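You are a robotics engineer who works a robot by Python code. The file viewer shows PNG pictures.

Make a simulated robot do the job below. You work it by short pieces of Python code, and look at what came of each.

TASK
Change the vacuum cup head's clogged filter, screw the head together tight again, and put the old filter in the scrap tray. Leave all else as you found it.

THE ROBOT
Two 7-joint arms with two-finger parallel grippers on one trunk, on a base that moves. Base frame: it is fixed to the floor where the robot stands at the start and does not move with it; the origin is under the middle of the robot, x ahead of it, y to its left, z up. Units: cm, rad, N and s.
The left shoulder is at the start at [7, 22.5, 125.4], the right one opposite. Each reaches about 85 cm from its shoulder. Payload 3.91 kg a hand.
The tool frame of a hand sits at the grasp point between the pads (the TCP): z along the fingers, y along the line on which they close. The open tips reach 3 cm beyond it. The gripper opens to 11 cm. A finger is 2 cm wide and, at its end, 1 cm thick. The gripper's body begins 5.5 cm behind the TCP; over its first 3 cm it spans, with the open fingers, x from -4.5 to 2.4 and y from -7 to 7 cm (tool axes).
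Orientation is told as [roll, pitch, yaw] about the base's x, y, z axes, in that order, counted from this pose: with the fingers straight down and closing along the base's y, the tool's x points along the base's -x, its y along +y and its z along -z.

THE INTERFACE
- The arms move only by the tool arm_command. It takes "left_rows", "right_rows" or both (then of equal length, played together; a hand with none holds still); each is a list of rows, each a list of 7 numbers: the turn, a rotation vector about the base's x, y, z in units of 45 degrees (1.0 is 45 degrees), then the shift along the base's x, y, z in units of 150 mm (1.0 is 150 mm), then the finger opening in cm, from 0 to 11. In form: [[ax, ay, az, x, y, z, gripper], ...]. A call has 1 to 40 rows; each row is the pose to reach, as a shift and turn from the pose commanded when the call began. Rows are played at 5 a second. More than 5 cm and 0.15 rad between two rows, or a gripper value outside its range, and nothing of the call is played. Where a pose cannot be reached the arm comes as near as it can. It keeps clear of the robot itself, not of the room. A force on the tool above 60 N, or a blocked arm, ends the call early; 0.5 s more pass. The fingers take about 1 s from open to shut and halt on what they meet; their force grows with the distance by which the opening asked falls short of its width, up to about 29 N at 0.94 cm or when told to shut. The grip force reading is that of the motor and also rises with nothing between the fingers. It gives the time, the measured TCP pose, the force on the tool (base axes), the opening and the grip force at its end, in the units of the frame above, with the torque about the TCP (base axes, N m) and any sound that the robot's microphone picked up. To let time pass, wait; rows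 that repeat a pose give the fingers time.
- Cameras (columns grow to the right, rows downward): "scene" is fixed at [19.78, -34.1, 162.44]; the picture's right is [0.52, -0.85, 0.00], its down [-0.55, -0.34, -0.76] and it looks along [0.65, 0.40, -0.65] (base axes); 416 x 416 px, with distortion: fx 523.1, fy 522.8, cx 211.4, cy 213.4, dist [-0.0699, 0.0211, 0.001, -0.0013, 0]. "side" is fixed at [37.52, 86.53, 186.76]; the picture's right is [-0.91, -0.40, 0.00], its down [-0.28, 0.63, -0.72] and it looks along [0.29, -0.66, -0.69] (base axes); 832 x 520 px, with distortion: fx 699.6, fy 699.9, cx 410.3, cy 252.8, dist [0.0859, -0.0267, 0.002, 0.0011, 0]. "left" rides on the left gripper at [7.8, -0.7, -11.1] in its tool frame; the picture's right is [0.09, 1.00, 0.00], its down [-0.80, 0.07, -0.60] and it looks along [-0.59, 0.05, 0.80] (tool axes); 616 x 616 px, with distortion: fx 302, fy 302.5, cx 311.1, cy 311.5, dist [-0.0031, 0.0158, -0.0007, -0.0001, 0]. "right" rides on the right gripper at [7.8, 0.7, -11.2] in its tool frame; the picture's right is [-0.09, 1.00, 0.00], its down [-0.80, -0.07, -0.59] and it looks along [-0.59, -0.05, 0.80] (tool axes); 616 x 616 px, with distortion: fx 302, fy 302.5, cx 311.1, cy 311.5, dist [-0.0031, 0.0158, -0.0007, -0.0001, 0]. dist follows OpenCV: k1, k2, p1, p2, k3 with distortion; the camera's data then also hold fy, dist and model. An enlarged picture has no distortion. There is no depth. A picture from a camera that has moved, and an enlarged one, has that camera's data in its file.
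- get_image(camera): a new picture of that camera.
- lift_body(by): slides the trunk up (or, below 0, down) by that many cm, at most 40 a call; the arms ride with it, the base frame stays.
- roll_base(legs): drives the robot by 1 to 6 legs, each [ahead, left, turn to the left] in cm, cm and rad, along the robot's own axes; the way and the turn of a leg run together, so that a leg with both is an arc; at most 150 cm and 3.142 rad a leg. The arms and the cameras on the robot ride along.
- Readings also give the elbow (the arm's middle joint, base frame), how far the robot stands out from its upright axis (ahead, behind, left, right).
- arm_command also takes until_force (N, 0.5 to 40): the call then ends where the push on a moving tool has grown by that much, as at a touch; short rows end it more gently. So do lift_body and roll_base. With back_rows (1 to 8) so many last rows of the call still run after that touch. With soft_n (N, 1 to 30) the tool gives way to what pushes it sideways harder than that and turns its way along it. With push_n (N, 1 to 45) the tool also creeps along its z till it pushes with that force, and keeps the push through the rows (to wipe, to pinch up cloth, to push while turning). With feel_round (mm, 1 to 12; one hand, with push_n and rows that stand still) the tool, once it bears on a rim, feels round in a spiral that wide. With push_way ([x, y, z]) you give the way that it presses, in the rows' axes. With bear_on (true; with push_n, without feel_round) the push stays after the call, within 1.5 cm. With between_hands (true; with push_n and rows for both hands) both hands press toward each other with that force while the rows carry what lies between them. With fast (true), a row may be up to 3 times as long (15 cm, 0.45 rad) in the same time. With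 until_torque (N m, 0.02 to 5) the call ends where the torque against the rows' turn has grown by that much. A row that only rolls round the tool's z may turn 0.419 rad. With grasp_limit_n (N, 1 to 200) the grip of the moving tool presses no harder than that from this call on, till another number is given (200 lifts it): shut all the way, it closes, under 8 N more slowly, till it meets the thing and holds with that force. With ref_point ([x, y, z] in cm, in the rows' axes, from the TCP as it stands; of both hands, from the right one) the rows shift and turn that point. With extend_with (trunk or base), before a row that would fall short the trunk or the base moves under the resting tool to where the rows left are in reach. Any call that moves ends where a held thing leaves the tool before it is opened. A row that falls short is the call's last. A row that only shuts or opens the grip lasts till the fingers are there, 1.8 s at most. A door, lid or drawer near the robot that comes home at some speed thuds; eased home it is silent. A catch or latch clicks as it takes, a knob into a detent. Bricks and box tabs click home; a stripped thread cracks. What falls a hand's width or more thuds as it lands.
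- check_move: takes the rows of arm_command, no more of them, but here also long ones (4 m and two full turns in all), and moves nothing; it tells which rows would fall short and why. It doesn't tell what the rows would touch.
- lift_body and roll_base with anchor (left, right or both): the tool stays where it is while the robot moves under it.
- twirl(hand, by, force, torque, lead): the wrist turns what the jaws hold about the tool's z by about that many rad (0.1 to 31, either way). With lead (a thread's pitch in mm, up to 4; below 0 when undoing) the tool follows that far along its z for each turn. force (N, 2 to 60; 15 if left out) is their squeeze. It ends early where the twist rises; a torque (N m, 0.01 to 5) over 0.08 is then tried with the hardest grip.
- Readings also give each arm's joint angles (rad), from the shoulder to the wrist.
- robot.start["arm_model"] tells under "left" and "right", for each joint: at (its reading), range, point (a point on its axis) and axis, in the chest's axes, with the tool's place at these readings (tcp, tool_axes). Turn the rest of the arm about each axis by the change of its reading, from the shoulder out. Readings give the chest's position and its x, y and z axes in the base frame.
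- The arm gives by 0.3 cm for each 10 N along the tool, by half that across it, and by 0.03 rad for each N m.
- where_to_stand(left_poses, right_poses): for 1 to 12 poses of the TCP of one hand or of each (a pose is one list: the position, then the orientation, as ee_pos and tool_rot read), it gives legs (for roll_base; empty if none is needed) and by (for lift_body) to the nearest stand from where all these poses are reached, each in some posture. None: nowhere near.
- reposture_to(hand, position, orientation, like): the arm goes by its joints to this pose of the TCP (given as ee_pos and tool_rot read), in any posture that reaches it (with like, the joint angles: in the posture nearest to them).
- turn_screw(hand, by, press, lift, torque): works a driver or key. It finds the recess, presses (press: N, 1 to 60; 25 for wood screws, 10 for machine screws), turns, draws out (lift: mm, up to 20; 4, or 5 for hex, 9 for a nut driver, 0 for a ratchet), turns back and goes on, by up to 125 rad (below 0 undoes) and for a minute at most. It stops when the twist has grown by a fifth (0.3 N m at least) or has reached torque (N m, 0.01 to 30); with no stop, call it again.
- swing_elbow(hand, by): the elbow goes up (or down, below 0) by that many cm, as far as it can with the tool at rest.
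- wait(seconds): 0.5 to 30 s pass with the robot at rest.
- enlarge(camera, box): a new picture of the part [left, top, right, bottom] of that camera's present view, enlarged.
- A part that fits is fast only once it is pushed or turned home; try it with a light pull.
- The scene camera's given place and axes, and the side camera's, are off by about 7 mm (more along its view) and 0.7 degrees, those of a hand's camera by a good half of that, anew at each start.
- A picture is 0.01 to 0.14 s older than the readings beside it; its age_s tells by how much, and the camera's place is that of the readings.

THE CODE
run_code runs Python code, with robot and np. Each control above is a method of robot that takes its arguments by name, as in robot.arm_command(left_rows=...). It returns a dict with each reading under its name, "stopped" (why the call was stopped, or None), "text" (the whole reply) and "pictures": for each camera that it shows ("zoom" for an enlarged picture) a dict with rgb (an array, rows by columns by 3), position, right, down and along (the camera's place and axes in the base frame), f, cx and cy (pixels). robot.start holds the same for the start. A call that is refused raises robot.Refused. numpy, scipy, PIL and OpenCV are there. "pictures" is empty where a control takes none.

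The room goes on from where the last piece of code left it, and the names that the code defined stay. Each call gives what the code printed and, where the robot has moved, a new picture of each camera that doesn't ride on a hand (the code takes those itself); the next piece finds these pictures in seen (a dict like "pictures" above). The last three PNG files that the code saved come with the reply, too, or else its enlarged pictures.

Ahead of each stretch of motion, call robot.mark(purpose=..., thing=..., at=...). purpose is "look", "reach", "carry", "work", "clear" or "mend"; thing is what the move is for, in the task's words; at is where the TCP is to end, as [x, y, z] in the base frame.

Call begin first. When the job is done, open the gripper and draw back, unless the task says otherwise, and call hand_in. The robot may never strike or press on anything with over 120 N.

Request:
begin()

```text
The code runs in /workdir/runs/start0.
clock: 0.0
left_ee_pos: [39.48, 33.04, 110.74]
left_tool_rot: [-0.002, 0.003, 0.0]
left_contact_force: [-0.2, -0.3, 0.1]
left_torque: [0.03, 0.03, 0.0]
left_grip_width: 11.0
left_gripper_force: 0.0
left_joint angles: [-0.258, 2.194, 0.375, 2.114, -1.276, 0.532, 2.395]
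left_elbow: [13.4, 46.57, 142.31]
right_ee_pos: [30.39, -5.48, 119.57]
right_tool_rot: [0.001, -0.001, 0.001]
right_contact_force: [-0.1, 1.5, 0.1]
right_torque: [0.01, 0.01, -0.04]
right_grip_width: 11.01
right_gripper_force: 0.1
right_joint angles: [2.354, 0.499, -1.545, 2.201, -1.459, 0.789, -2.953]
right_elbow: [26.25, -35.02, 144.71]
trunk travel left (down, up): [-74.9, 19.1]
robot x, y, heading: [0.13, -0.06, 0.003]
stands out: [44.7, 26.5, 54.7, 40.9]
chest position: [0.37, 0.16, 125.38]
chest axes: [[1.0, 0.0, -0.0031], [0.0, 1.0, -0.0011], [0.0031, 0.0011, 1.0]]
at 0 s; pictures: scene, side
```

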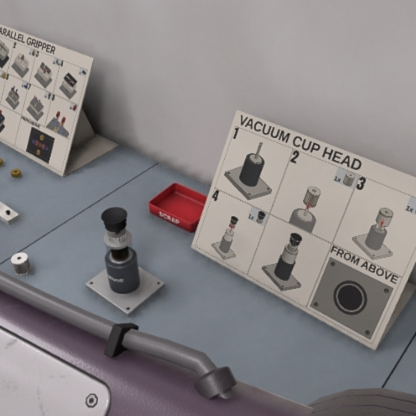

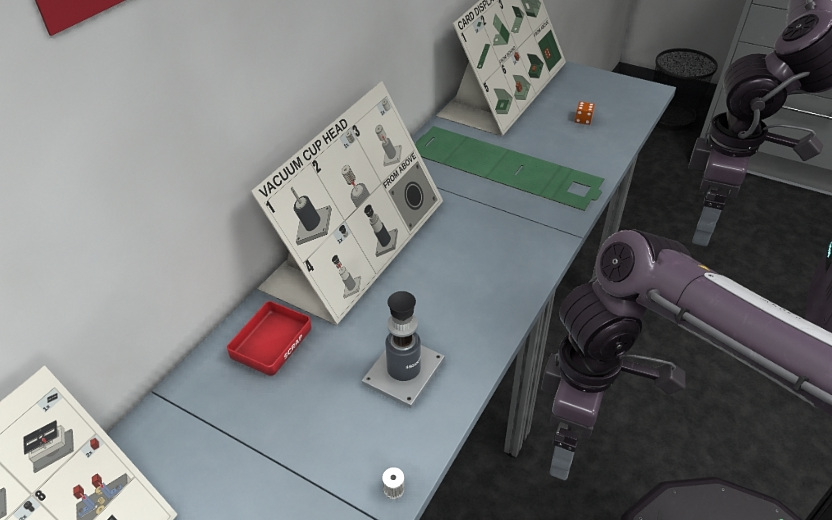

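```python
from PIL import Image
import cv2
def sv(p,n):
    Image.fromarray(p['rgb']).save(n)
r=robot.enlarge(camera='scene',box=[190,100,416,350]); sv(r['pictures']['zoom'],'a.png')
r=robot.enlarge(camera='side',box=[350,275,460,410]); sv(r['pictures']['zoom'],'b.png')
r=robot.enlarge(camera='scene',box=[70,195,180,320]); sv(r['pictures']['zoom'],'c.png')
print(r['text']); print(r['pictures']['zoom']['rgb'].shape)
print(robot.start.keys())
```

```text
3.31 times; it has an f, cx and cy of its own
(416, 416, 3)
dict_keys(['stopped', 'text', 'clock', 'left_ee_pos', 'left_tool_rot', 'left_contact_force', 'left_torque', 'left_grip_width', 'left_gripper_force', 'left_joint angles', 'left_elbow', 'right_ee_pos', 'right_tool_rot', 'right_contact_force', 'right_torque', 'right_grip_width', 'right_gripper_force', 'right_joint angles', 'right_elbow', 'trunk travel left (down, up)', 'robot x, y, heading', 'stands out', 'chest position', 'chest axes', 'pictures', 'arm_model'])
at 0 s; pictures: a.png, b.png, c.png
```

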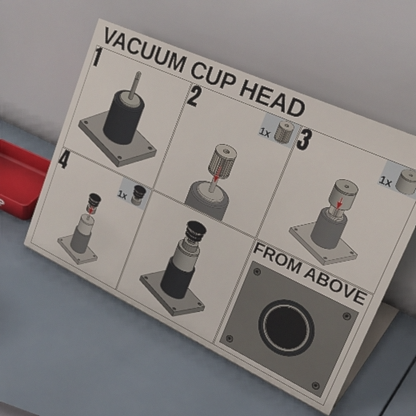

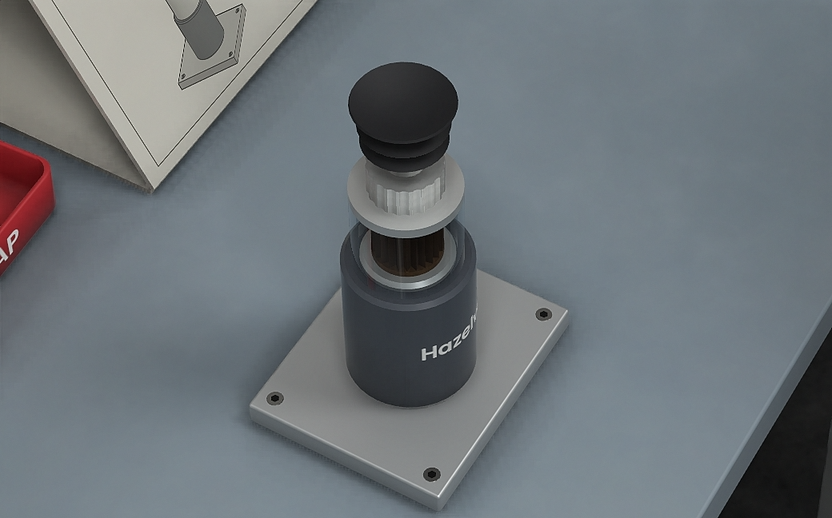

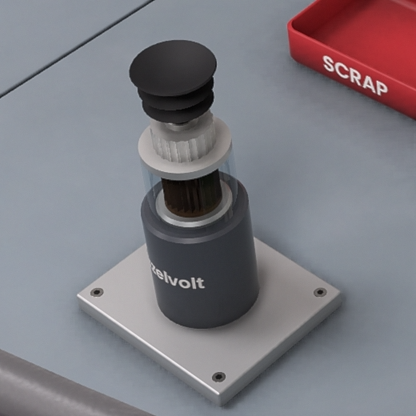

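```python
def z(cam,box,n):
    r=robot.enlarge(camera=cam,box=box); p=r['pictures']['zoom']; 
    im=Image.fromarray(p['rgb'])
    if im.size[0]<600: im=im.resize((832,832),Image.LANCZOS)
    im.save(n); return p
z('scene',[215,125,300,210],'a.png')
z('scene',[275,145,360,230],'b.png')
z('scene',[330,175,416,261],'c.png')
```

```text
at 0 s; pictures: a.png, b.png, c.png
```

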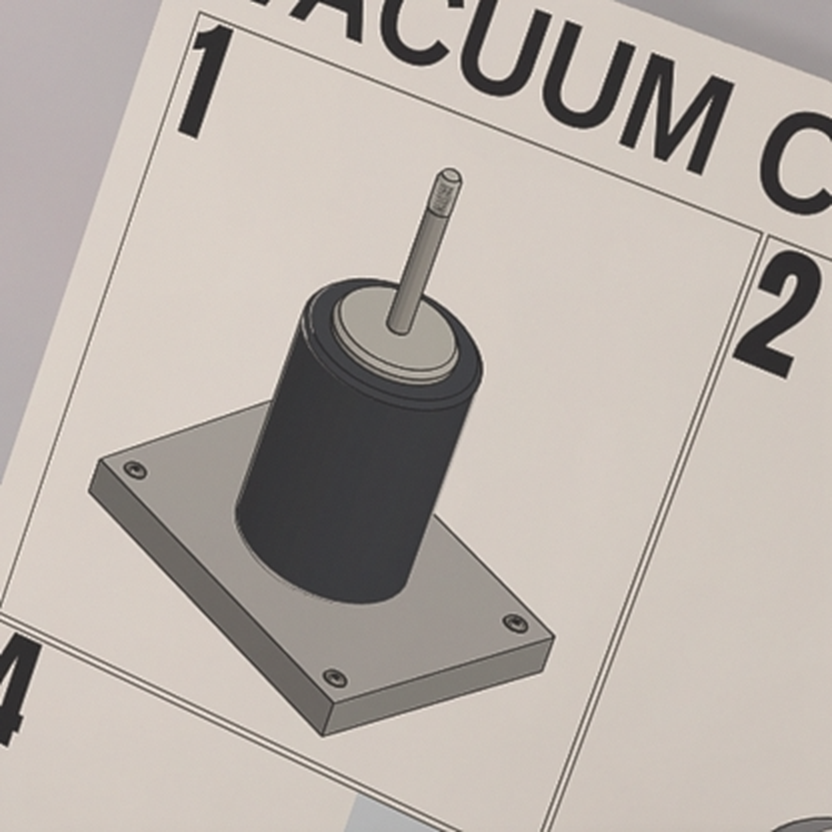

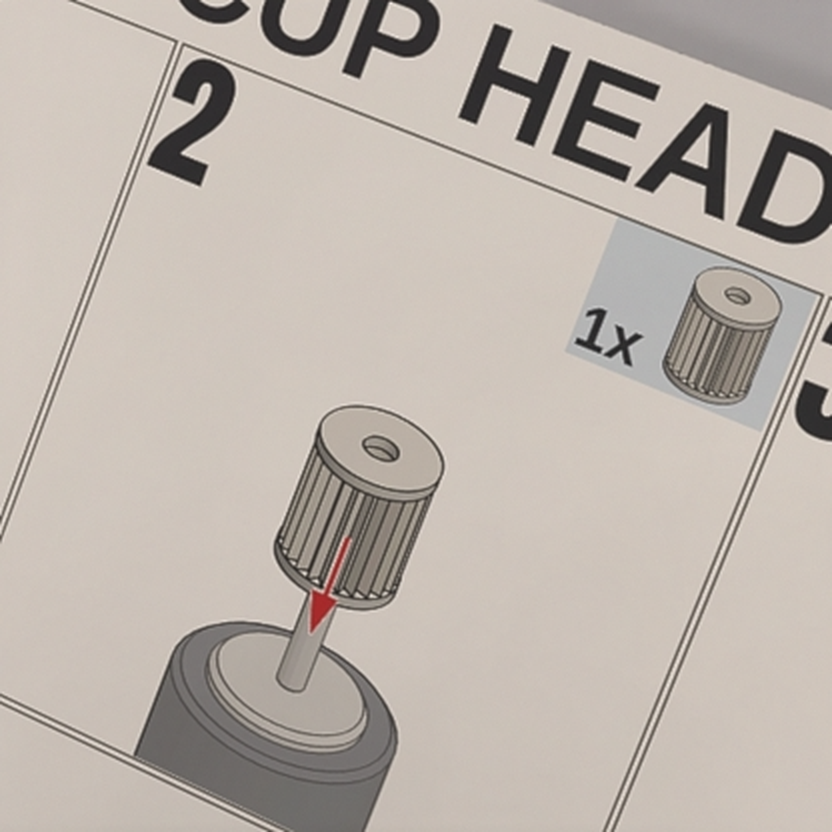

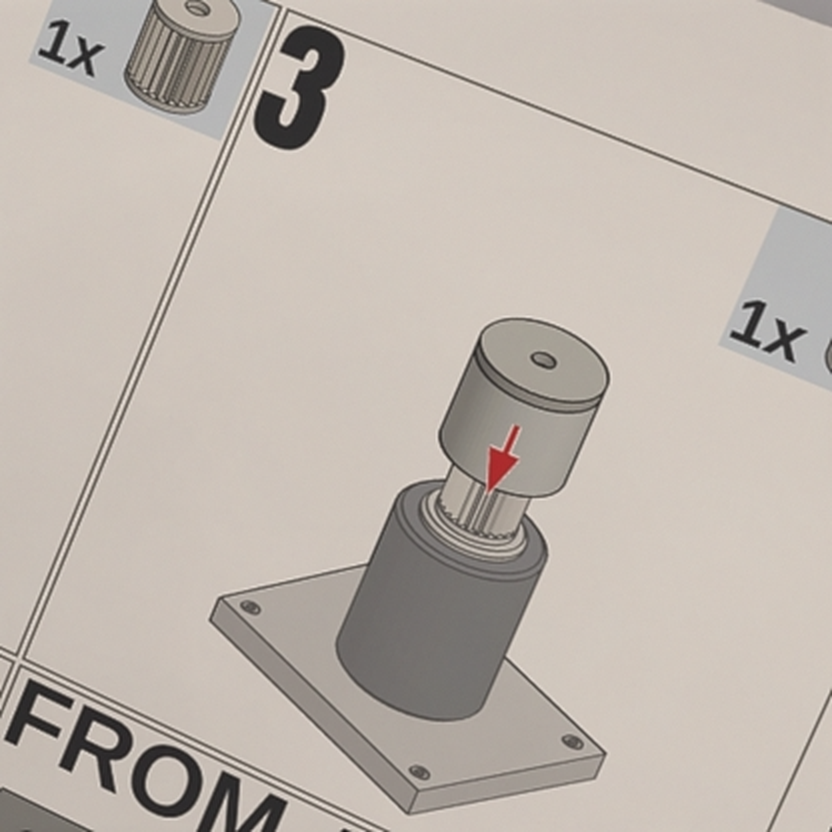

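```python
z('scene',[195,185,280,270],'a.png')
z('scene',[245,215,330,300],'b.png')
z('side',[360,455,430,510],'c.png')
```

```text
at 0 s; pictures: a.png, b.png, c.png
```

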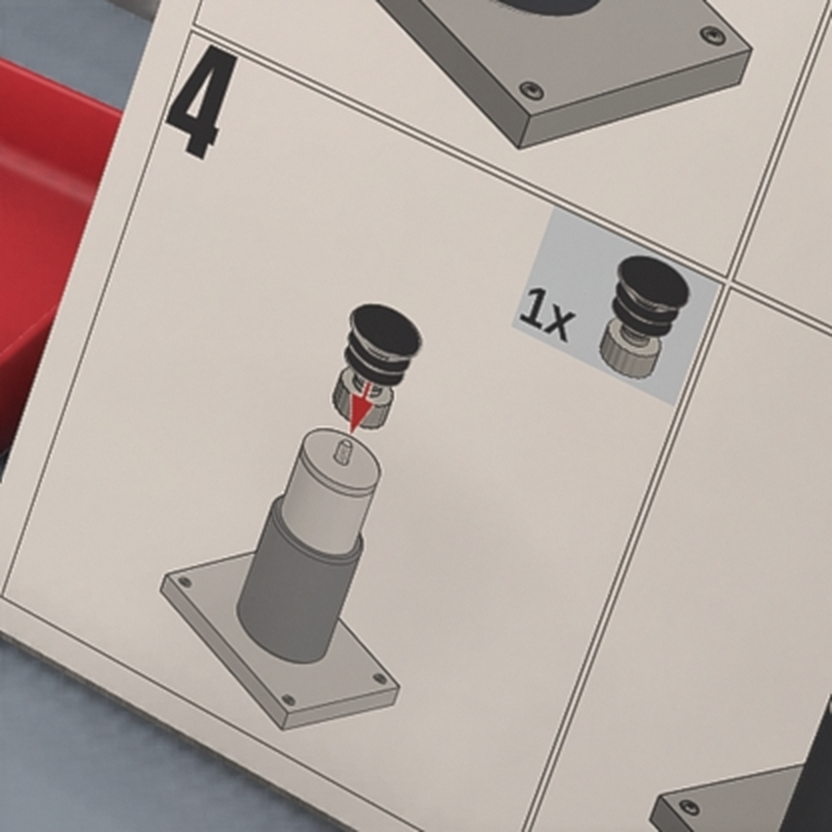

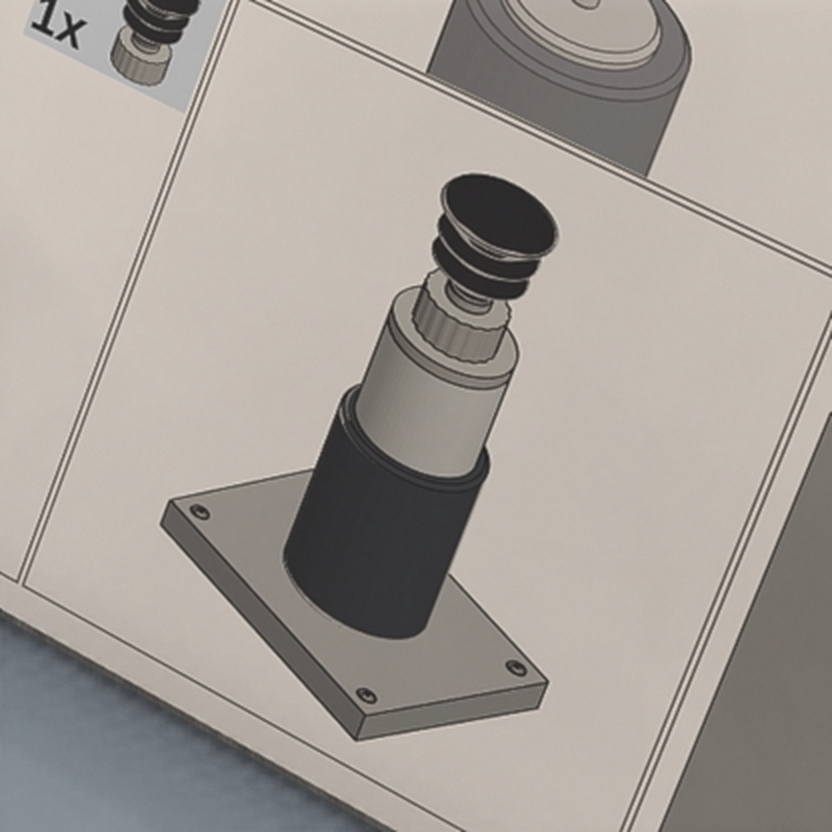

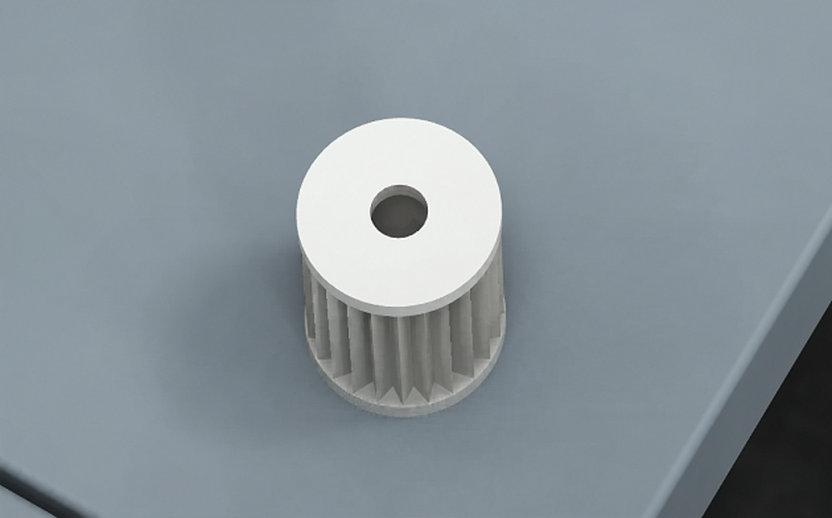

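```python
pl=robot.get_image(camera='left')['pictures']['left']; sv(pl,'a.png')
pr=robot.get_image(camera='right')['pictures']['right']; sv(pr,'b.png')
for p in (pl,pr,robot.start['pictures']['scene'],robot.start['pictures']['side']):
    print({k:v for k,v in p.items() if k!='rgb'})
print(robot.start['arm_model'])
```

```text
{'position': array([ 31.78,  32.44, 121.83]), 'right': array([-0.0882,  0.9961, -0.0011]), 'down': array([0.8022, 0.0718, 0.5928]), 'along': array([ 0.5906,  0.0514, -0.8053]), 'f': 302.0, 'cx': 311.1, 'cy': 311.5, 'fy': 302.5, 'dist': array([-0.0031,  0.0158, -0.0007, -0.0001,  0.    ]), 'model': 'radial', 'age_s': 0.1}
{'position': array([ 22.42,  -4.67, 130.71]), 'right': array([ 8.710e-02,  9.962e-01, -9.000e-04]), 'down': array([ 0.8013, -0.0695,  0.5942]), 'along': array([ 0.592 , -0.0525, -0.8043]), 'f': 302.0, 'cx': 311.1, 'cy': 311.5, 'fy': 302.5, 'dist': array([-0.0031,  0.0158, -0.0007, -0.0001,  0.    ]), 'model': 'radial', 'age_s': 0.119}
{'position': array([ 19.78, -34.1 , 162.44]), 'right': array([ 0.5235, -0.852 ,  0.    ]), 'down': array([-0.5542, -0.3405, -0.7596]), 'along': array([ 0.6472,  0.3977, -0.6504]), 'f': 523.1, 'cx': 211.4, 'cy': 213.4, 'fy': 522.8, 'dist': array([-0.0699,  0.0211,  0.001 , -0.0013,  0.    ]), 'model': 'radial', 'age_s': 0.099}
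{'position': array([ 37.52,  86.53, 186.76]), 'right': array([-0.9149, -0.4036,  0.    ]), 'down': array([-0.2781,  0.6304, -0.7247]), 'along': array([ 0.2925, -0.6631, -0.689 ]), 'f': 699.6, 'cx': 410.3, 'cy': 252.8, 'fy': 699.9, 'dist': array([ 0.0859, -0.0267,  0.002 ,  0.0011,  0.    ]), 'model': 'radial', 'age_s': 0.125}
{'left': {'at': [-0.25779, 2.1944, 0.3749, 2.11307, -1.27636, 0.5332, 2.39477], 'range': [[-1.15192, 2.96706], [-0.40143, 2.56563], [-2.56563, 2.56563], [0.03491, 2.51327], [-1.46608, 1.46608], [-2.00713, 2.00713], [-3.00197, 3.00197]], 'point': [[6.62, 15.36, 0.06], [6.62, 22.36, 0.06], [7.94, 29.66, 5.16], [12.98, 46.27, 17.15], [35.89, 30.29, 11.14], [38.72, 32.88, 4.7], [38.75, 32.89, -0.8]], 'axis': [[0.0, -1.0, -0.0011], [0.9677, 0.0003, -0.2519], [-0.1471, -0.8111, -0.5661], [0.1641, 0.5443, -0.8227], [-0.6294, -0.5843, -0.5122], [-0.6792, 0.7339, -0.0026], [-0.0051, -0.0012, 1.0]], 'slides': [False, False, False, False, False, False, False], 'tcp': [38.81, 32.91, -14.3], 'tool_axes': [[-1.0, 0.0001, -0.0051], [0.0001, 1.0, 0.0012], [0.0051, 0.0012, -1.0]]}, 'right': {'at': [2.35532, 0.49864, -1.54497, 2.20086, -1.45944, 0.78854, -2.9538], 'range': [[-1.15192, 2.96706], [-0.40143, 2.56563], [-2.56563, 2.56563], [0.03491, 2.51327], [-1.46608, 1.46608], [-2.00713, 2.00713], [-3.00197, 3.00197]], 'point': [[6.62, -15.64, 0.02], [6.62, -22.64, 0.01], [12.19, -26.95, 5.61], [25.85, -35.25, 19.38], [24.16, -6.74, 18.61], [29.42, -5.74, 13.35], [29.45, -5.73, 7.85]], 'axis': [[0.0, -1.0, -0.0011], [0.7086, 0.0008, -0.7056], [0.6197, -0.4789, 0.6218], [-0.7171, -0.0234, 0.6966], [0.6887, 0.1301, 0.7133], [-0.1863, 0.9825, 0.0007], [0.0054, 0.0017, -1.0]], 'slides': [False, False, False, False, False, False, False], 'tcp': [29.52, -5.71, -5.64], 'tool_axes':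 [[-1.0, 0.0004, -0.0054], [0.0004, 1.0, 0.0017], [0.0054, 0.0017, -1.0]]}}
at 0 s; pictures: a.png, b.png
```

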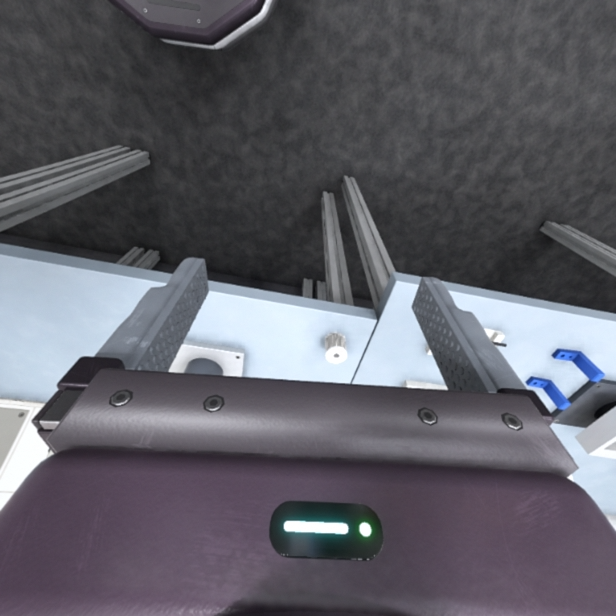

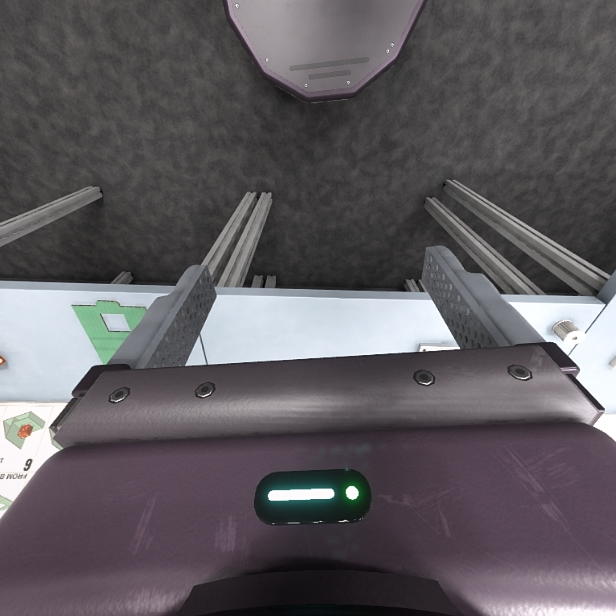

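```python
def ray(p,u,v):
    fy=p.get('fy',p['f'])
    if 'dist' in p and p['dist'] is not None:
        K=np.array([[p['f'],0,p['cx']],[0,fy,p['cy']],[0,0,1.]])
        x,y=cv2.undistortPoints(np.array([[[u,v]]],float),K,np.array(p['dist'],float))[0,0]
    else: x,y=(u-p['cx'])/p['f'],(v-p['cy'])/fy
    d=x*np.array(p['right'])+y*np.array(p['down'])+np.array(p['along'])
    return np.array(p['position'],float),d/np.linalg.norm(d)
def proj(p,X):
    X=np.atleast_2d(X)-np.array(p['position'])
    c=np.stack([X@p['right'],X@p['down'],X@p['along']],1)
    K=np.array([[p['f'],0,p['cx']],[0,p.get('fy',p['f']),p['cy']],[0,0,1.]])
    d=np.array(p['dist'],float) if p.get('dist') is not None else np.zeros(5)
    return cv2.projectPoints(c,np.zeros(3),np.zeros(3),K,d)[0][:,0]
def tri(*rs):
    A=np.zeros((3,3));b=np.zeros(3)
    for o,d in rs:
        M=np.eye(3)-np.outer(d,d);A+=M;b+=M@o
    X=np.linalg.solve(A,b)
    return X.round(2),[round(float(np.linalg.norm(np.cross(X-o,d))),2) for o,d in rs]
def onz(p,u,v,zz):
    o,d=ray(p,u,v); return o+d*(zz-o[2])/d[2]
def Z(cam,box): return robot.enlarge(camera=cam,box=box)['pictures']['zoom']
S0=Z('side',[350,275,460,410]); C0=Z('scene',[70,195,180,320])
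print({k:v for k,v in S0.items() if k!='rgb'});print({k:v for k,v in C0.items() if k!='rgb'})
print('screw near-left',tri(ray(S0,431.5,474),ray(C0,96.5,292.5)))
print('screw near-right',tri(ray(S0,543.5,314),ray(C0,218.5,377)))
print('cup top',tri(ray(S0,403,103),ray(C0,173,67.5)))
sc=robot.start['pictures']['scene'];sd=robot.start['pictures']['side']
F1=Z('side',[360,455,430,510]);F2=Z('scene',[0,235,60,295]);F3=Z('left',[286,300,386,400]);F4=Z('right',[516,285,616,385])
sv(F2,'a.png');sv(F3,'b.png');sv(F4,'c.png')
```

```text
{'position': array([ 37.52,  86.53, 186.76]), 'right': array([-0.9149, -0.4036,  0.    ]), 'down': array([-0.2781,  0.6304, -0.7247]), 'along': array([ 0.2925, -0.6631, -0.689 ]), 'f': 2704.0, 'cx': 436.5, 'cy': -85.7, 'age_s': 0.125}
{'position': array([ 19.78, -34.1 , 162.44]), 'right': array([ 0.5235, -0.852 ,  0.    ]), 'down': array([-0.5542, -0.3405, -0.7596]), 'along': array([ 0.6472,  0.3977, -0.6504]), 'f': 1729.6, 'cx': 495.1, 'cy': 61.2, 'age_s': 0.099}
screw near-left (array([66.17, 22.18, 85.28]), [0.03, 0.03])
screw near-right (array([64.91, 11.95, 85.42]), [0.0, 0.0])
cup top (array([ 69.88,  16.69, 102.67]), [0.02, 0.02])
at 0 s; pictures: a.png, b.png, c.png
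```

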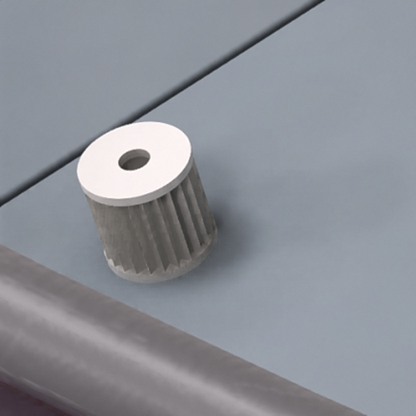

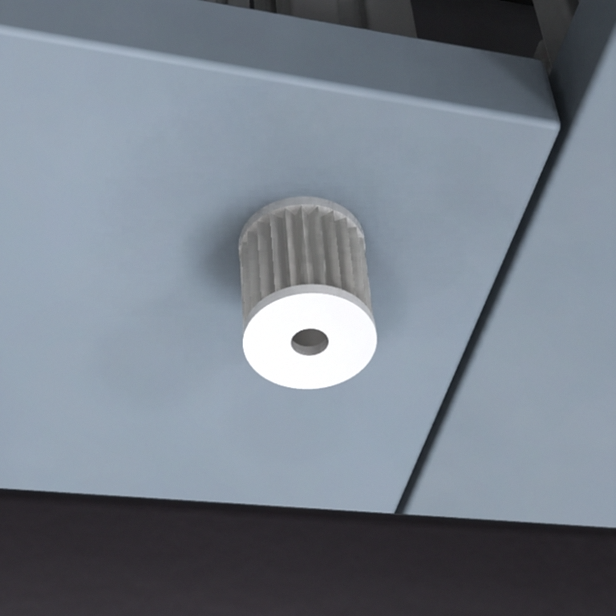

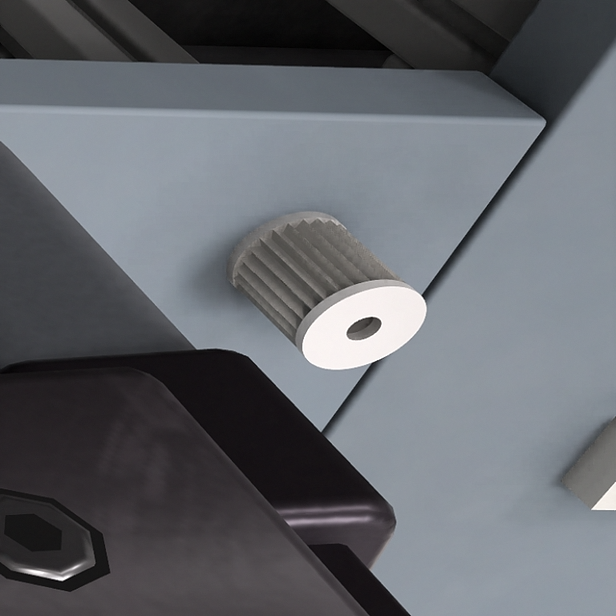

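```python
rs=[ray(F1,399.3,211.5),ray(F2,134.5,159.5),ray(F3,310,342),ray(F4,364,328.5)]
print(tri(*rs)); print(tri(*rs[:2])); print(tri(*rs[2:])); print(tri(rs[0],rs[2]))
Xf=tri(*rs)[0]
for p,w,h in((F1,206,58),(F3,134,38)):
    d=(Xf-p['position'])@p['along']; print(d*w/p['f'],d*h/p['f'])
H1=Z('side',[375,283,430,370]);H2=Z('scene',[85,200,155,270]);H3=Z('left',[160,310,260,410])
sv(H1,'a.png');Image.fromarray(H2['rgb']).resize((832,832),Image.LANCZOS).save('b.png');sv(H3,'c.png')
```

```text
(array([62.17, 38.28, 89.29]), [0.64, 1.79, 1.1, 0.97])
(array([62.12, 37.53, 87.49]), [0.15, 0.15])
(array([62.42, 38.81, 90.18]), [0.13, 0.13])
(array([61.43, 38.91, 90.92]), [0.42, 0.42])
3.229394841334178 0.9092470912494288
3.204938258904552 0.9088630883460669
at 0 s; pictures: a.png, b.png, c.png
```

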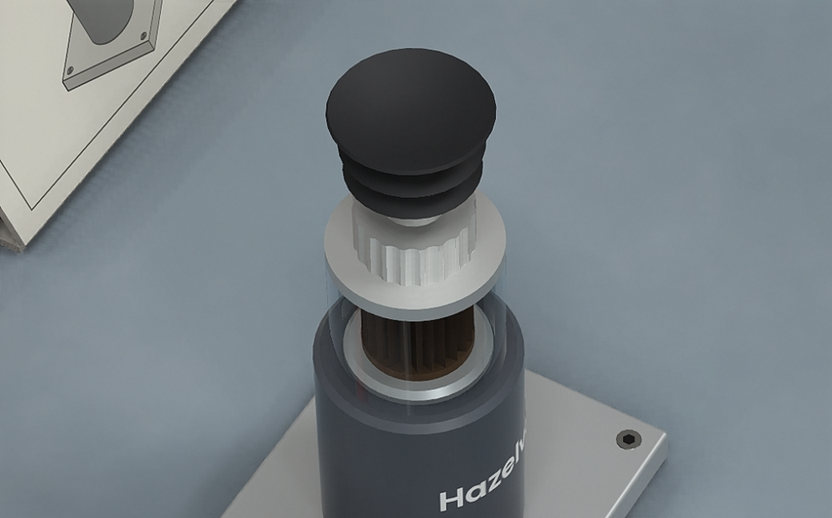

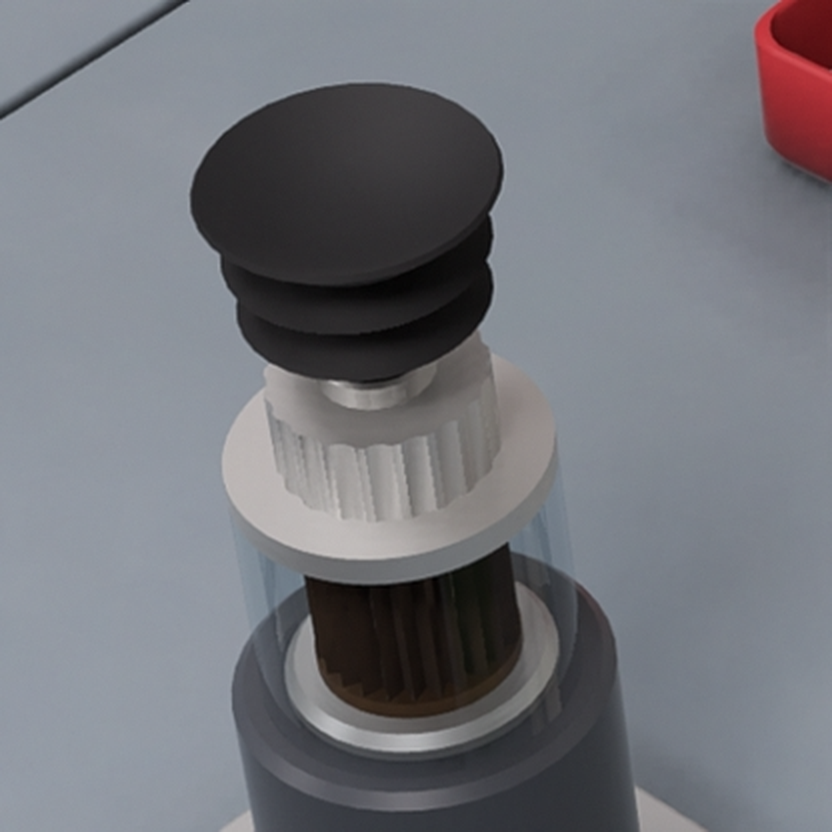

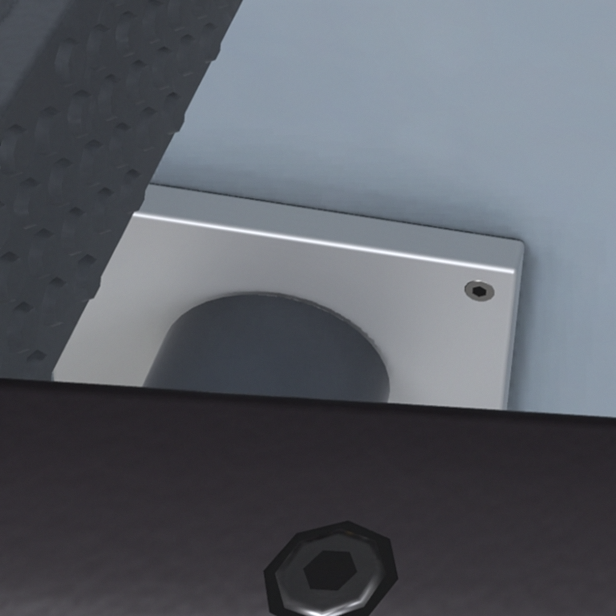

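```python
from scipy.spatial.transform import Rotation as Rot
R0=np.diag([-1.,1,-1])
def Rtool(rpy): return Rot.from_euler('xyz',rpy).as_matrix()@R0
st=robot.start
def tips(s,h,w=None):
    w=s[h+'_grip_width'] if w is None else w
    P=np.array([[sx,sy*w/2,zz] for sy in(-1,1) for sx in(-1,1) for zz in (3,0)])
    return np.array(s[h+'_ee_pos'])+P@Rtool(s[h+'_tool_rot']).T
def draw(p,X,col=(255,0,0),im=None,r=3):
    im=p['rgb'].copy() if im is None else im
    for u,v in proj(p,X):
        if abs(u)<5000 and abs(v)<5000: cv2.circle(im,(int(round(u)),int(round(v))),r,col,1 if r>1 else -1)
    return im
LA=Z('left',[90,240,230,380]);LB=Z('left',[395,260,535,400]);RA=Z('right',[95,245,235,385]);RB=Z('right',[405,230,545,370])
Image.fromarray(np.hstack([draw(LA,tips(st,'left')),draw(LB,tips(st,'left'))])).save('a.png')
Image.fromarray(np.hstack([draw(RA,tips(st,'right')),draw(RB,tips(st,'right'))])).save('b.png')
SA=Z('side',[520,410,610,490]);SB=Z('side',[665,175,755,255])
Image.fromarray(np.vstack([draw(SA,tips(st,'left')),draw(SB,tips(st,'right'))])).save('c.png')
```

```text
at 0 s; pictures: a.png, b.png, c.png
```

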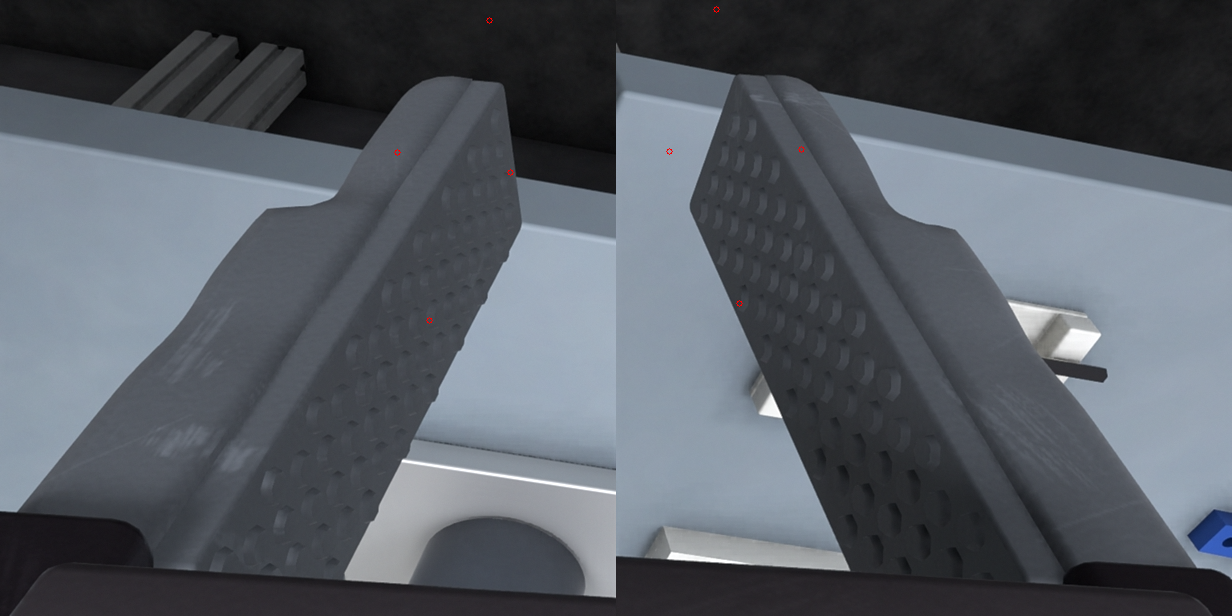

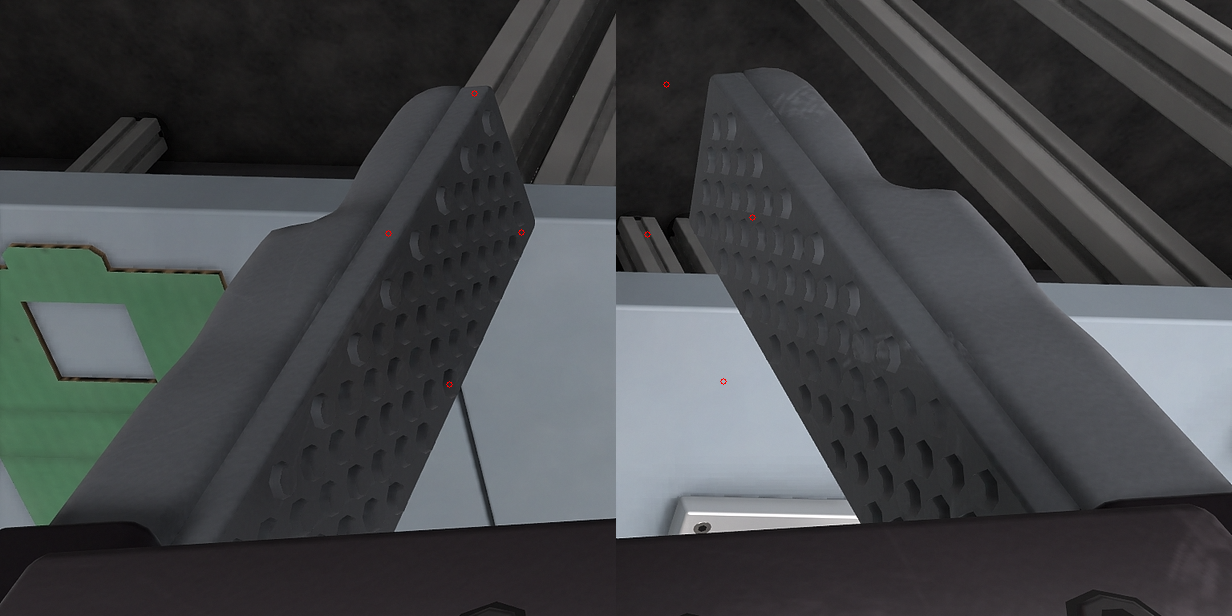

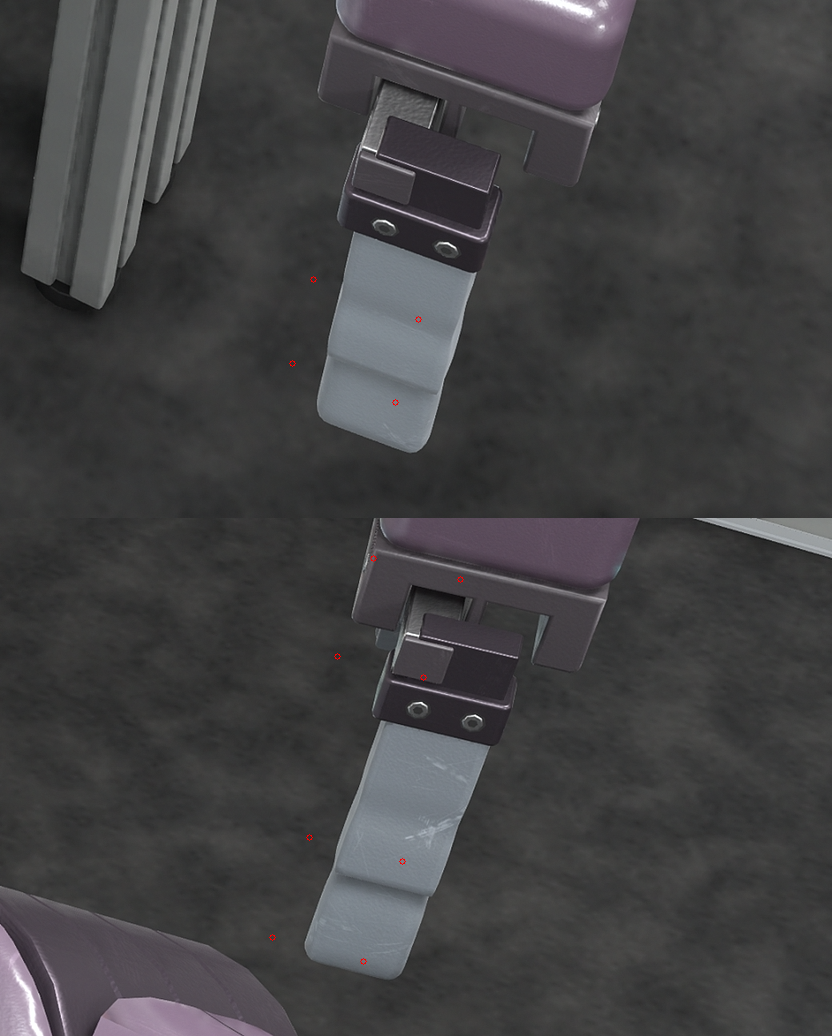

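```python
LS=[Z('left',[u-25,v-25,u+25,v+25]) for u,v in((121,398),(213,403),(428,416),(512,421))]
RS=[Z('right',[u-25,v-25,u+25,v+25]) for u,v in((119,395),(205,390),(424,377),(520,372))]
def half(p): return cv2.resize(p['rgb'],(308,308),interpolation=cv2.INTER_AREA)
Image.fromarray(np.vstack([np.hstack([half(p) for p in LS]),np.hstack([half(p) for p in RS])])).save('a.png')
G1=Z('side',[540,160,620,220]);G2=Z('right',[65,280,165,380])
sv(G1,'b.png');sv(G2,'c.png')
```

```text
at 0 s; pictures: a.png, b.png, c.png
```

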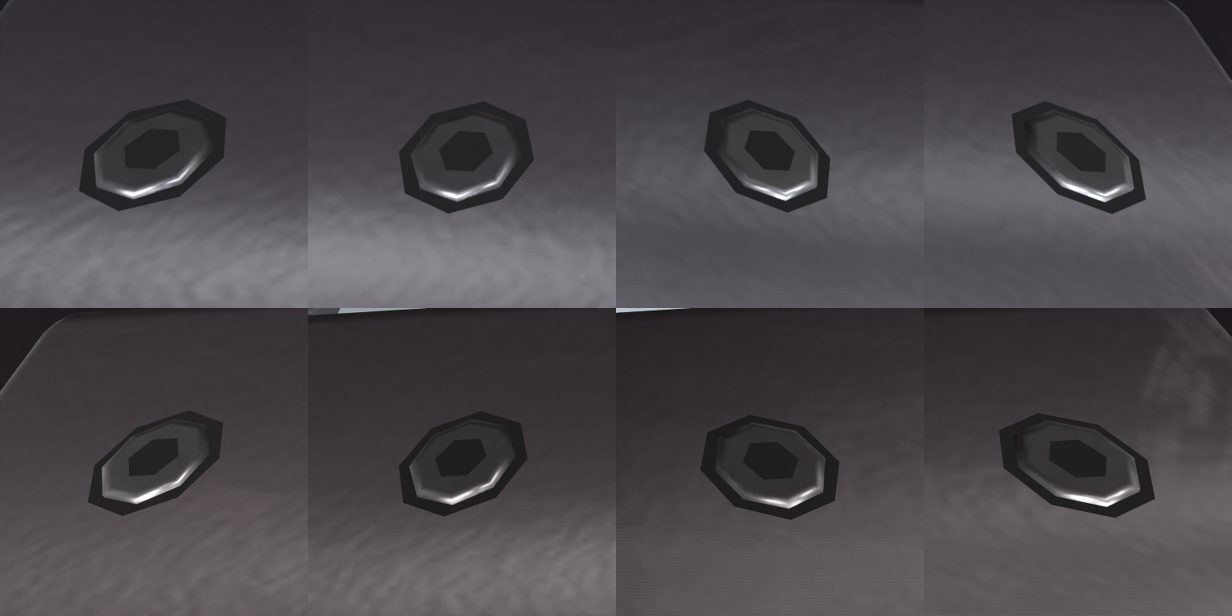

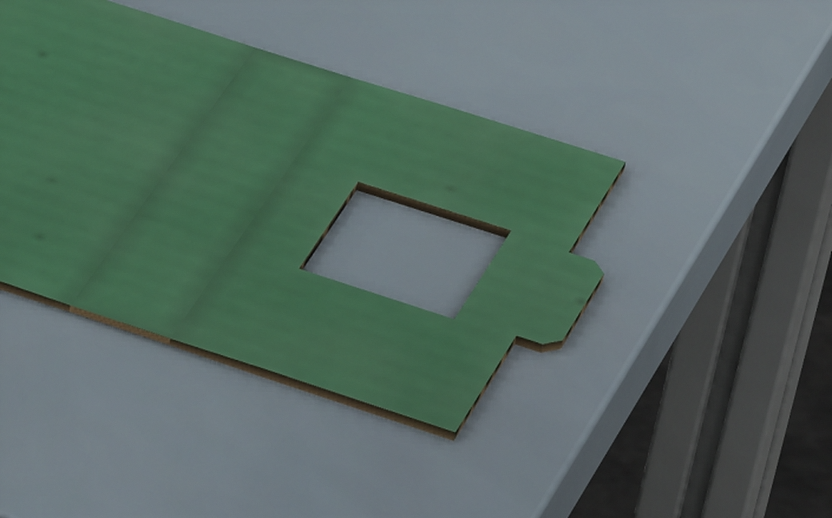

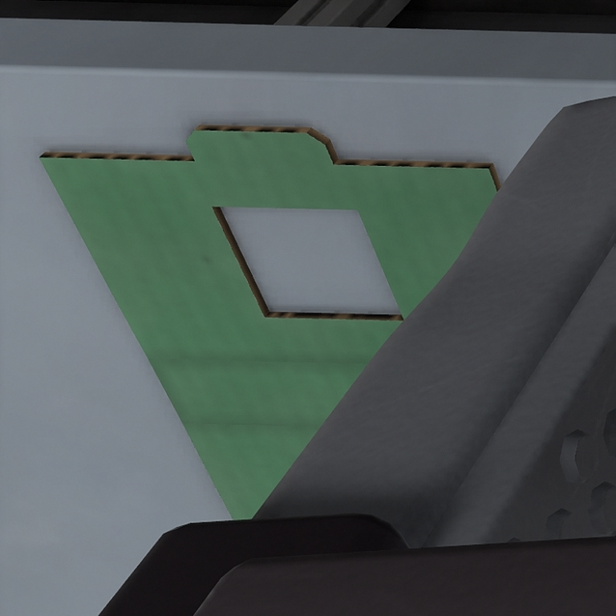

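```python
from scipy.optimize import least_squares
def meta(p): return {k:v for k,v in p.items() if k!='rgb'}
CAL={c:np.zeros(6) for c in('scene','side','left','right')}
def cor(p,c,cal=None):
    e=(CAL if cal is None else cal)[c]
    M=np.stack([p['right'],p['down'],p['along']],1)
    q=dict(p); q['position']=np.array(p['position'])+M@e[:3]
    M2=M@Rot.from_rotvec(e[3:]).as_matrix()
    q['right'],q['down'],q['along']=M2.T
    return q
def nrm(p,X):
    X=X-p['position']; zz=X@p['along']; return np.array([X@p['right']/zz,X@p['down']/zz])
def uvn(p,u,v):
    o,d=ray(p,u,v); return nrm(p,o+d)
OBS=[('filt','side',F1,399.4,212),('filt','scene',F2,134.5,159.5),('filt','left',F3,310,342),('filt','right',F4,364,328.5),
('sNL','side',S0,431.5,474),('sNL','scene',C0,96.5,292.5),('sNL','left',H3,479.5,291),
('sNR','side',S0,543.5,314),('sNR','scene',C0,218.5,377),('sNR','right',RB,86,528),
('cup','side',H1,411.3,110),('cup','scene',H2,173.5,90.5),
('g1','side',G1,624,162),('g1','right',G2,40,158),('g2','side',G1,456,433),('g2','right',G2,488,169),('g3','side',G1,358,182),('g3','right',G2,262,317),
('tc','left',F3,560,126),('tc','right',F4,545,121),
('k1','side',sd,251,189),('k1','scene',sc,237.5,110),('k2','side',sd,335.5,324),('k2','scene',sc,192,248)]
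TOBS=[('left',LA,(1,-1),503,83),('left',LA,(-1,-1),523,222),('left',LB,(1,1),120,75),('left',LB,(-1,1),73,207),
('right',RA,(1,-1),491,86),('right',RA,(-1,-1),536,224),('right',RB,(1,1),94,74),('right',RB,(-1,1),72,222)]
EOBS=[('left',LA,(-1,-1),343,577),('left',LB,(-1,1),232,568),('right',RA,(-1,-1),395,529),('right',RB,(-1,1),244,515)]
SOBS=[('left',LS[0],-2,153,155),('left',LS[1],-1,466.5-308,157),('left',LS[2],1,767.5-616,156),('left',LS[3],2,1078.5-924,157),
('right',RS[0],-2,155.5,463-308),('right',RS[1],-1,463-308,463.5-308),('right',RS[2],1,770-616,467-308),('right',RS[3],2,1077-924,465.5-308)]
def T2W(s,h,P): return np.array(s[h+'_ee_pos'])+Rtool(s[h+'_tool_rot'])@np.array(P,float)
cams=list(CAL)
def BA(OBS,extra=None):
    names=sorted({o[0] for o in OBS})
    X0=[tri(*[ray(cor(o[2],o[1]),o[3],o[4]) for o in OBS if o[0]==n])[0] for n in names]
    U=[uvn(o[2],o[3],o[4]) for o in OBS]
    x0=np.r_[np.concatenate([CAL[c] for c in cams]),[1,5.5,3,2.4,2.4,4.4,-6.3],np.ravel(X0)]
    def f(x):
        cal={c:x[6*i:6*i+6] for i,c in enumerate(cams)}; g=x[24:31]; P=dict(zip(names,x[31:].reshape(-1,3)))
        r=[]
        for c in cams:
            k=1 if c in('scene','side') else .6
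            r+=list(cal[c][:3]/(np.array([.5,.5,.8])*k))+list(cal[c][3:]/(.009*k))
        r+=[(g[0]-1)/.05,(g[1]-5.5)/.03,(g[2]-3)/.1,(g[3]-2.4)/.1]
        for o,u in zip(OBS,U):
            s=1.5/o[2]['f']+(.0003 if o[1] in('scene','side') else .0012)
            r+=list((nrm(cor(o[2],o[1],cal),P[o[0]])-u)/s)
        for h,p,(sx,sy),u,v in TOBS:
            r+=list((nrm(cor(p,h,cal),T2W(st,h,[sx*g[0],sy*g[1],g[2]]))-uvn(p,u,v))/.002)
        for h,p,(sx,sy),u,v in EOBS:
            q=cor(p,h,cal);a=nrm(q,T2W(st,h,[sx*g[0],sy*g[1],g[2]]));b=nrm(q,T2W(st,h,[sx*g[0],sy*g[1],-3]));w=uvn(p,u,v)-a;d=(b-a)/np.linalg.norm(b-a)
            r.append((w[0]*d[1]-w[1]*d[0])/.003)
        for h,p,k,u,v in SOBS:
            r+=list((nrm(cor(p,h,cal),T2W(st,h,[g[3],np.sign(k)*g[3+abs(k)],g[6]]))-uvn(p,2*u,2*v))/.002)
        r+=list((nrm(cor(SA,'side',cal),T2W(st,'left',[0,6.2,2.85]))-uvn(SA,370,440))/.0015)
        r+=list((nrm(cor(SB,'side',cal),T2W(st,'right',[0,6.2,2.85]))-uvn(SB,353,973-518))/.0012)
        r+=[(P['sNL'][2]-P['sNR'][2])/.02,(P['g1'][2]-P['g2'][2])/.05,(P['g1'][2]-P['g3'][2])/.05,(P['g1'][2]-P['tc'][2]-.3)/.15]
        if extra: r+=extra(cal,P)
        return np.array(r)
    s=least_squares(f,x0,x_scale=np.r_[np.tile([1,1,1,.01,.01,.01],4),np.ones(len(x0)-24)])
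    x=s.x; sd_=np.sqrt(np.diag(np.linalg.inv(s.jac.T@s.jac)))
    print('cost',s.cost,len(s.fun)-len(x),'g',x[24:31].round(2))
    for i,c in enumerate(cams): print(c,x[6*i:6*i+6].round(4),sd_[6*i:6*i+6].round(4))
    for i,n in enumerate(names): print(n,x[31+3*i:34+3*i].round(2),sd_[31+3*i:34+3*i].round(2))
    return {c:x[6*i:6*i+6] for i,c in enumerate(cams)},dict(zip(names,x[31:].reshape(-1,3))),s
CAL,PT,s=BA(OBS); print(s.fun.round(1))
```

```text
cost 15.009916790685121 59 g [ 0.96  5.52  2.93  2.33  2.48  4.52 -6.44]
scene [-0.3034 -0.472   0.3437  0.015  -0.0091 -0.0034] [0.4084 0.4116 0.5136 0.0044 0.0043 0.0052]
side [ 0.05   -0.751   0.5285 -0.0042 -0.0062  0.0036] [0.3046 0.277  0.3522 0.0024 0.0028 0.0026]
left [-9.04e-02 -6.55e-01 -6.00e-03 -2.00e-04 -5.90e-03 -4.60e-03] [0.0264 0.0739 0.106  0.0032 0.0019 0.0015]
right [-0.3555  0.1805  0.3448  0.0056  0.0004 -0.0013] [0.0198 0.0696 0.1056 0.0027 0.0016 0.0012]
cup [ 70.    17.94 104.4 ] [0.16 0.12 0.18]
filt [62.3  38.5  89.64] [0.16 0.09 0.19]
g1 [ 49.96 -50.32  86.44] [0.2  0.36 0.3 ]
g2 [ 51.38 -37.51  86.44] [0.2  0.29 0.3 ]
g3 [ 56.27 -46.74  86.43] [0.22 0.35 0.3 ]
k1 [100.99  11.3  112.44] [0.44 0.33 0.41]
k2 [86.2  13.05 86.01] [0.41 0.31 0.49]
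sNL [66.42 23.44 87.29] [0.18 0.1  0.2 ]
sNR [65.27 13.33 87.29] [0.18 0.11 0.2 ]
tc [57.97 44.16 86.1 ] [0.22 0.17 0.28]
[-0.6 -0.9  0.4  1.7 -1.  -0.4  0.1 -1.5  0.7 -0.5 -0.7  0.4 -0.3 -2.2
 -0.  -0.  -1.1 -0.9 -1.2  0.6  0.7  1.   0.1 -0.2 -0.9  0.7 -0.7 -0.7
 -0.2 -0.2 -0.   0.3  0.1  0.5  0.1 -0.7  0.1  0.3 -0.  -0.2 -0.3  0.1
  0.1  0.1 -0.  -0.5 -0.4 -0.5 -0.1 -0.1 -0.1  0.1 -0.1  0.4 -0.3  0.2
 -0.2  0.2 -0.2 -0.2  0.2 -0.1  0.2  0.1 -0.2  0.3  0.2 -0.3 -0.  -0.1
 -0.   0.1  0.1  0.1  0.1 -0.1  0.3 -0.4 -0.1  0.8 -0.3 -0.8 -0.2 -0.7
  0.4  0.   0.2 -0.2  0.2  0.7  0.3  0.7  0.4 -0.5  0.1  0.7  0.3 -0.1
  0.   0.1 -0.1  0.1 -0.   0.3 -0.2 -0.2 -0.2 -0.2  0.  -0.   0.1 -0.1
  0.1 -0.5  0.4 -0.4 -0.  -0.1  0.1  0.2]
at 0 s; pictures: none, as the robot has not moved
```

```python
AX=PT['cup'][:2]
def circ(c,zz,r,n=72):
    t=np.linspace(0,2*np.pi,n,endpoint=False);return np.stack([c[0]+r*np.cos(t),c[1]+r*np.sin(t),zz+0*t],1)
def fitzr(p,pts,c,z0):
    f=lambda x:[np.linalg.norm(onz(p,u,v,x[0])[:2]-c)-x[1] for u,v in pts]
    s=least_squares(f,[z0,2]);return s.x.round(2),s.fun.round(2)
h1=cor(H1,'side');h2=cor(H2,'scene')
for n,pts in dict(cup=[(327,112),(496,108),(411,48),(412,171)],b1=[(338,147),(486,145),(412,197)],b2=[(343,170),(483,168),(412,219)],nuttop=[(352,208),(476,205),(414,251)],nutbot=[(354,245),(476,243),(415,287)],lidtop=[(324,243),(506,240),(415,309)],lidbot=[(325,254),(506,252),(415,321)],boss=[(343,347),(494,343),(418,402)],filtbot=[(362,338),(475,336),(418,381)],body=[(313,356),(524,352),(418,434)]).items():
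    print(n,fitzr(h1,pts,AX,100))
f1=cor(F1,'side');print('filt',fitzr(f1,[(297,212),(502,212),(400,118),(399,307)],PT['filt'][:2],89),fitzr(f1,[(305,325),(507,322),(405,417)],PT['filt'][:2],87))
TR=Z('side',[215,290,325,385]);sv(TR,'a.png');TR2=Z('scene',[140,170,220,250]);sv(TR2,'b.png')
print(robot.where_to_stand(left_poses=[[70,18,97,0,0,0],[62,38,90,0,0,0],[88,24,91,0,0,0]],right_poses=[[70,18,102,0,0,0]])['text'])
```

```text
cup (array([104.44,   2.22]), array([ 0.01,  0.03, -0.02, -0.02]))
b1 (array([93.17,  8.26]), array([ 0.79,  0.73, -1.53]))
b2 (array([102.17,   1.89]), array([-0.02,  0.02, -0.  ]))
nuttop (array([100.62,   1.69]), array([-0.02,  0.02,  0.  ]))
nutbot (array([99.11,  1.68]), array([-0.02,  0.02, -0.  ]))
lidtop (array([99.17,  2.5 ]), array([-0.03,  0.03, -0.  ]))
lidbot (array([98.65,  2.49]), array([-0.03,  0.03, -0.  ]))
boss (array([94.69,  2.13]), array([-0.06,  0.06,  0.  ]))
filtbot (array([94.94,  1.59]), array([-0.06,  0.06, -0.  ]))
body (array([94.35,  2.98]), array([-0.05,  0.05, -0.  ]))
filt (array([89.64,  1.6 ]), array([-0.01,  0.01,  0.  , -0.  ])) (array([86.13,  1.61]), array([-0.03,  0.03, -0.  ]))
legs: [[30.0, 7.5, 0.0]]
by: 0.0
at 0 s; pictures: scene, side, a.png, b.png
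```

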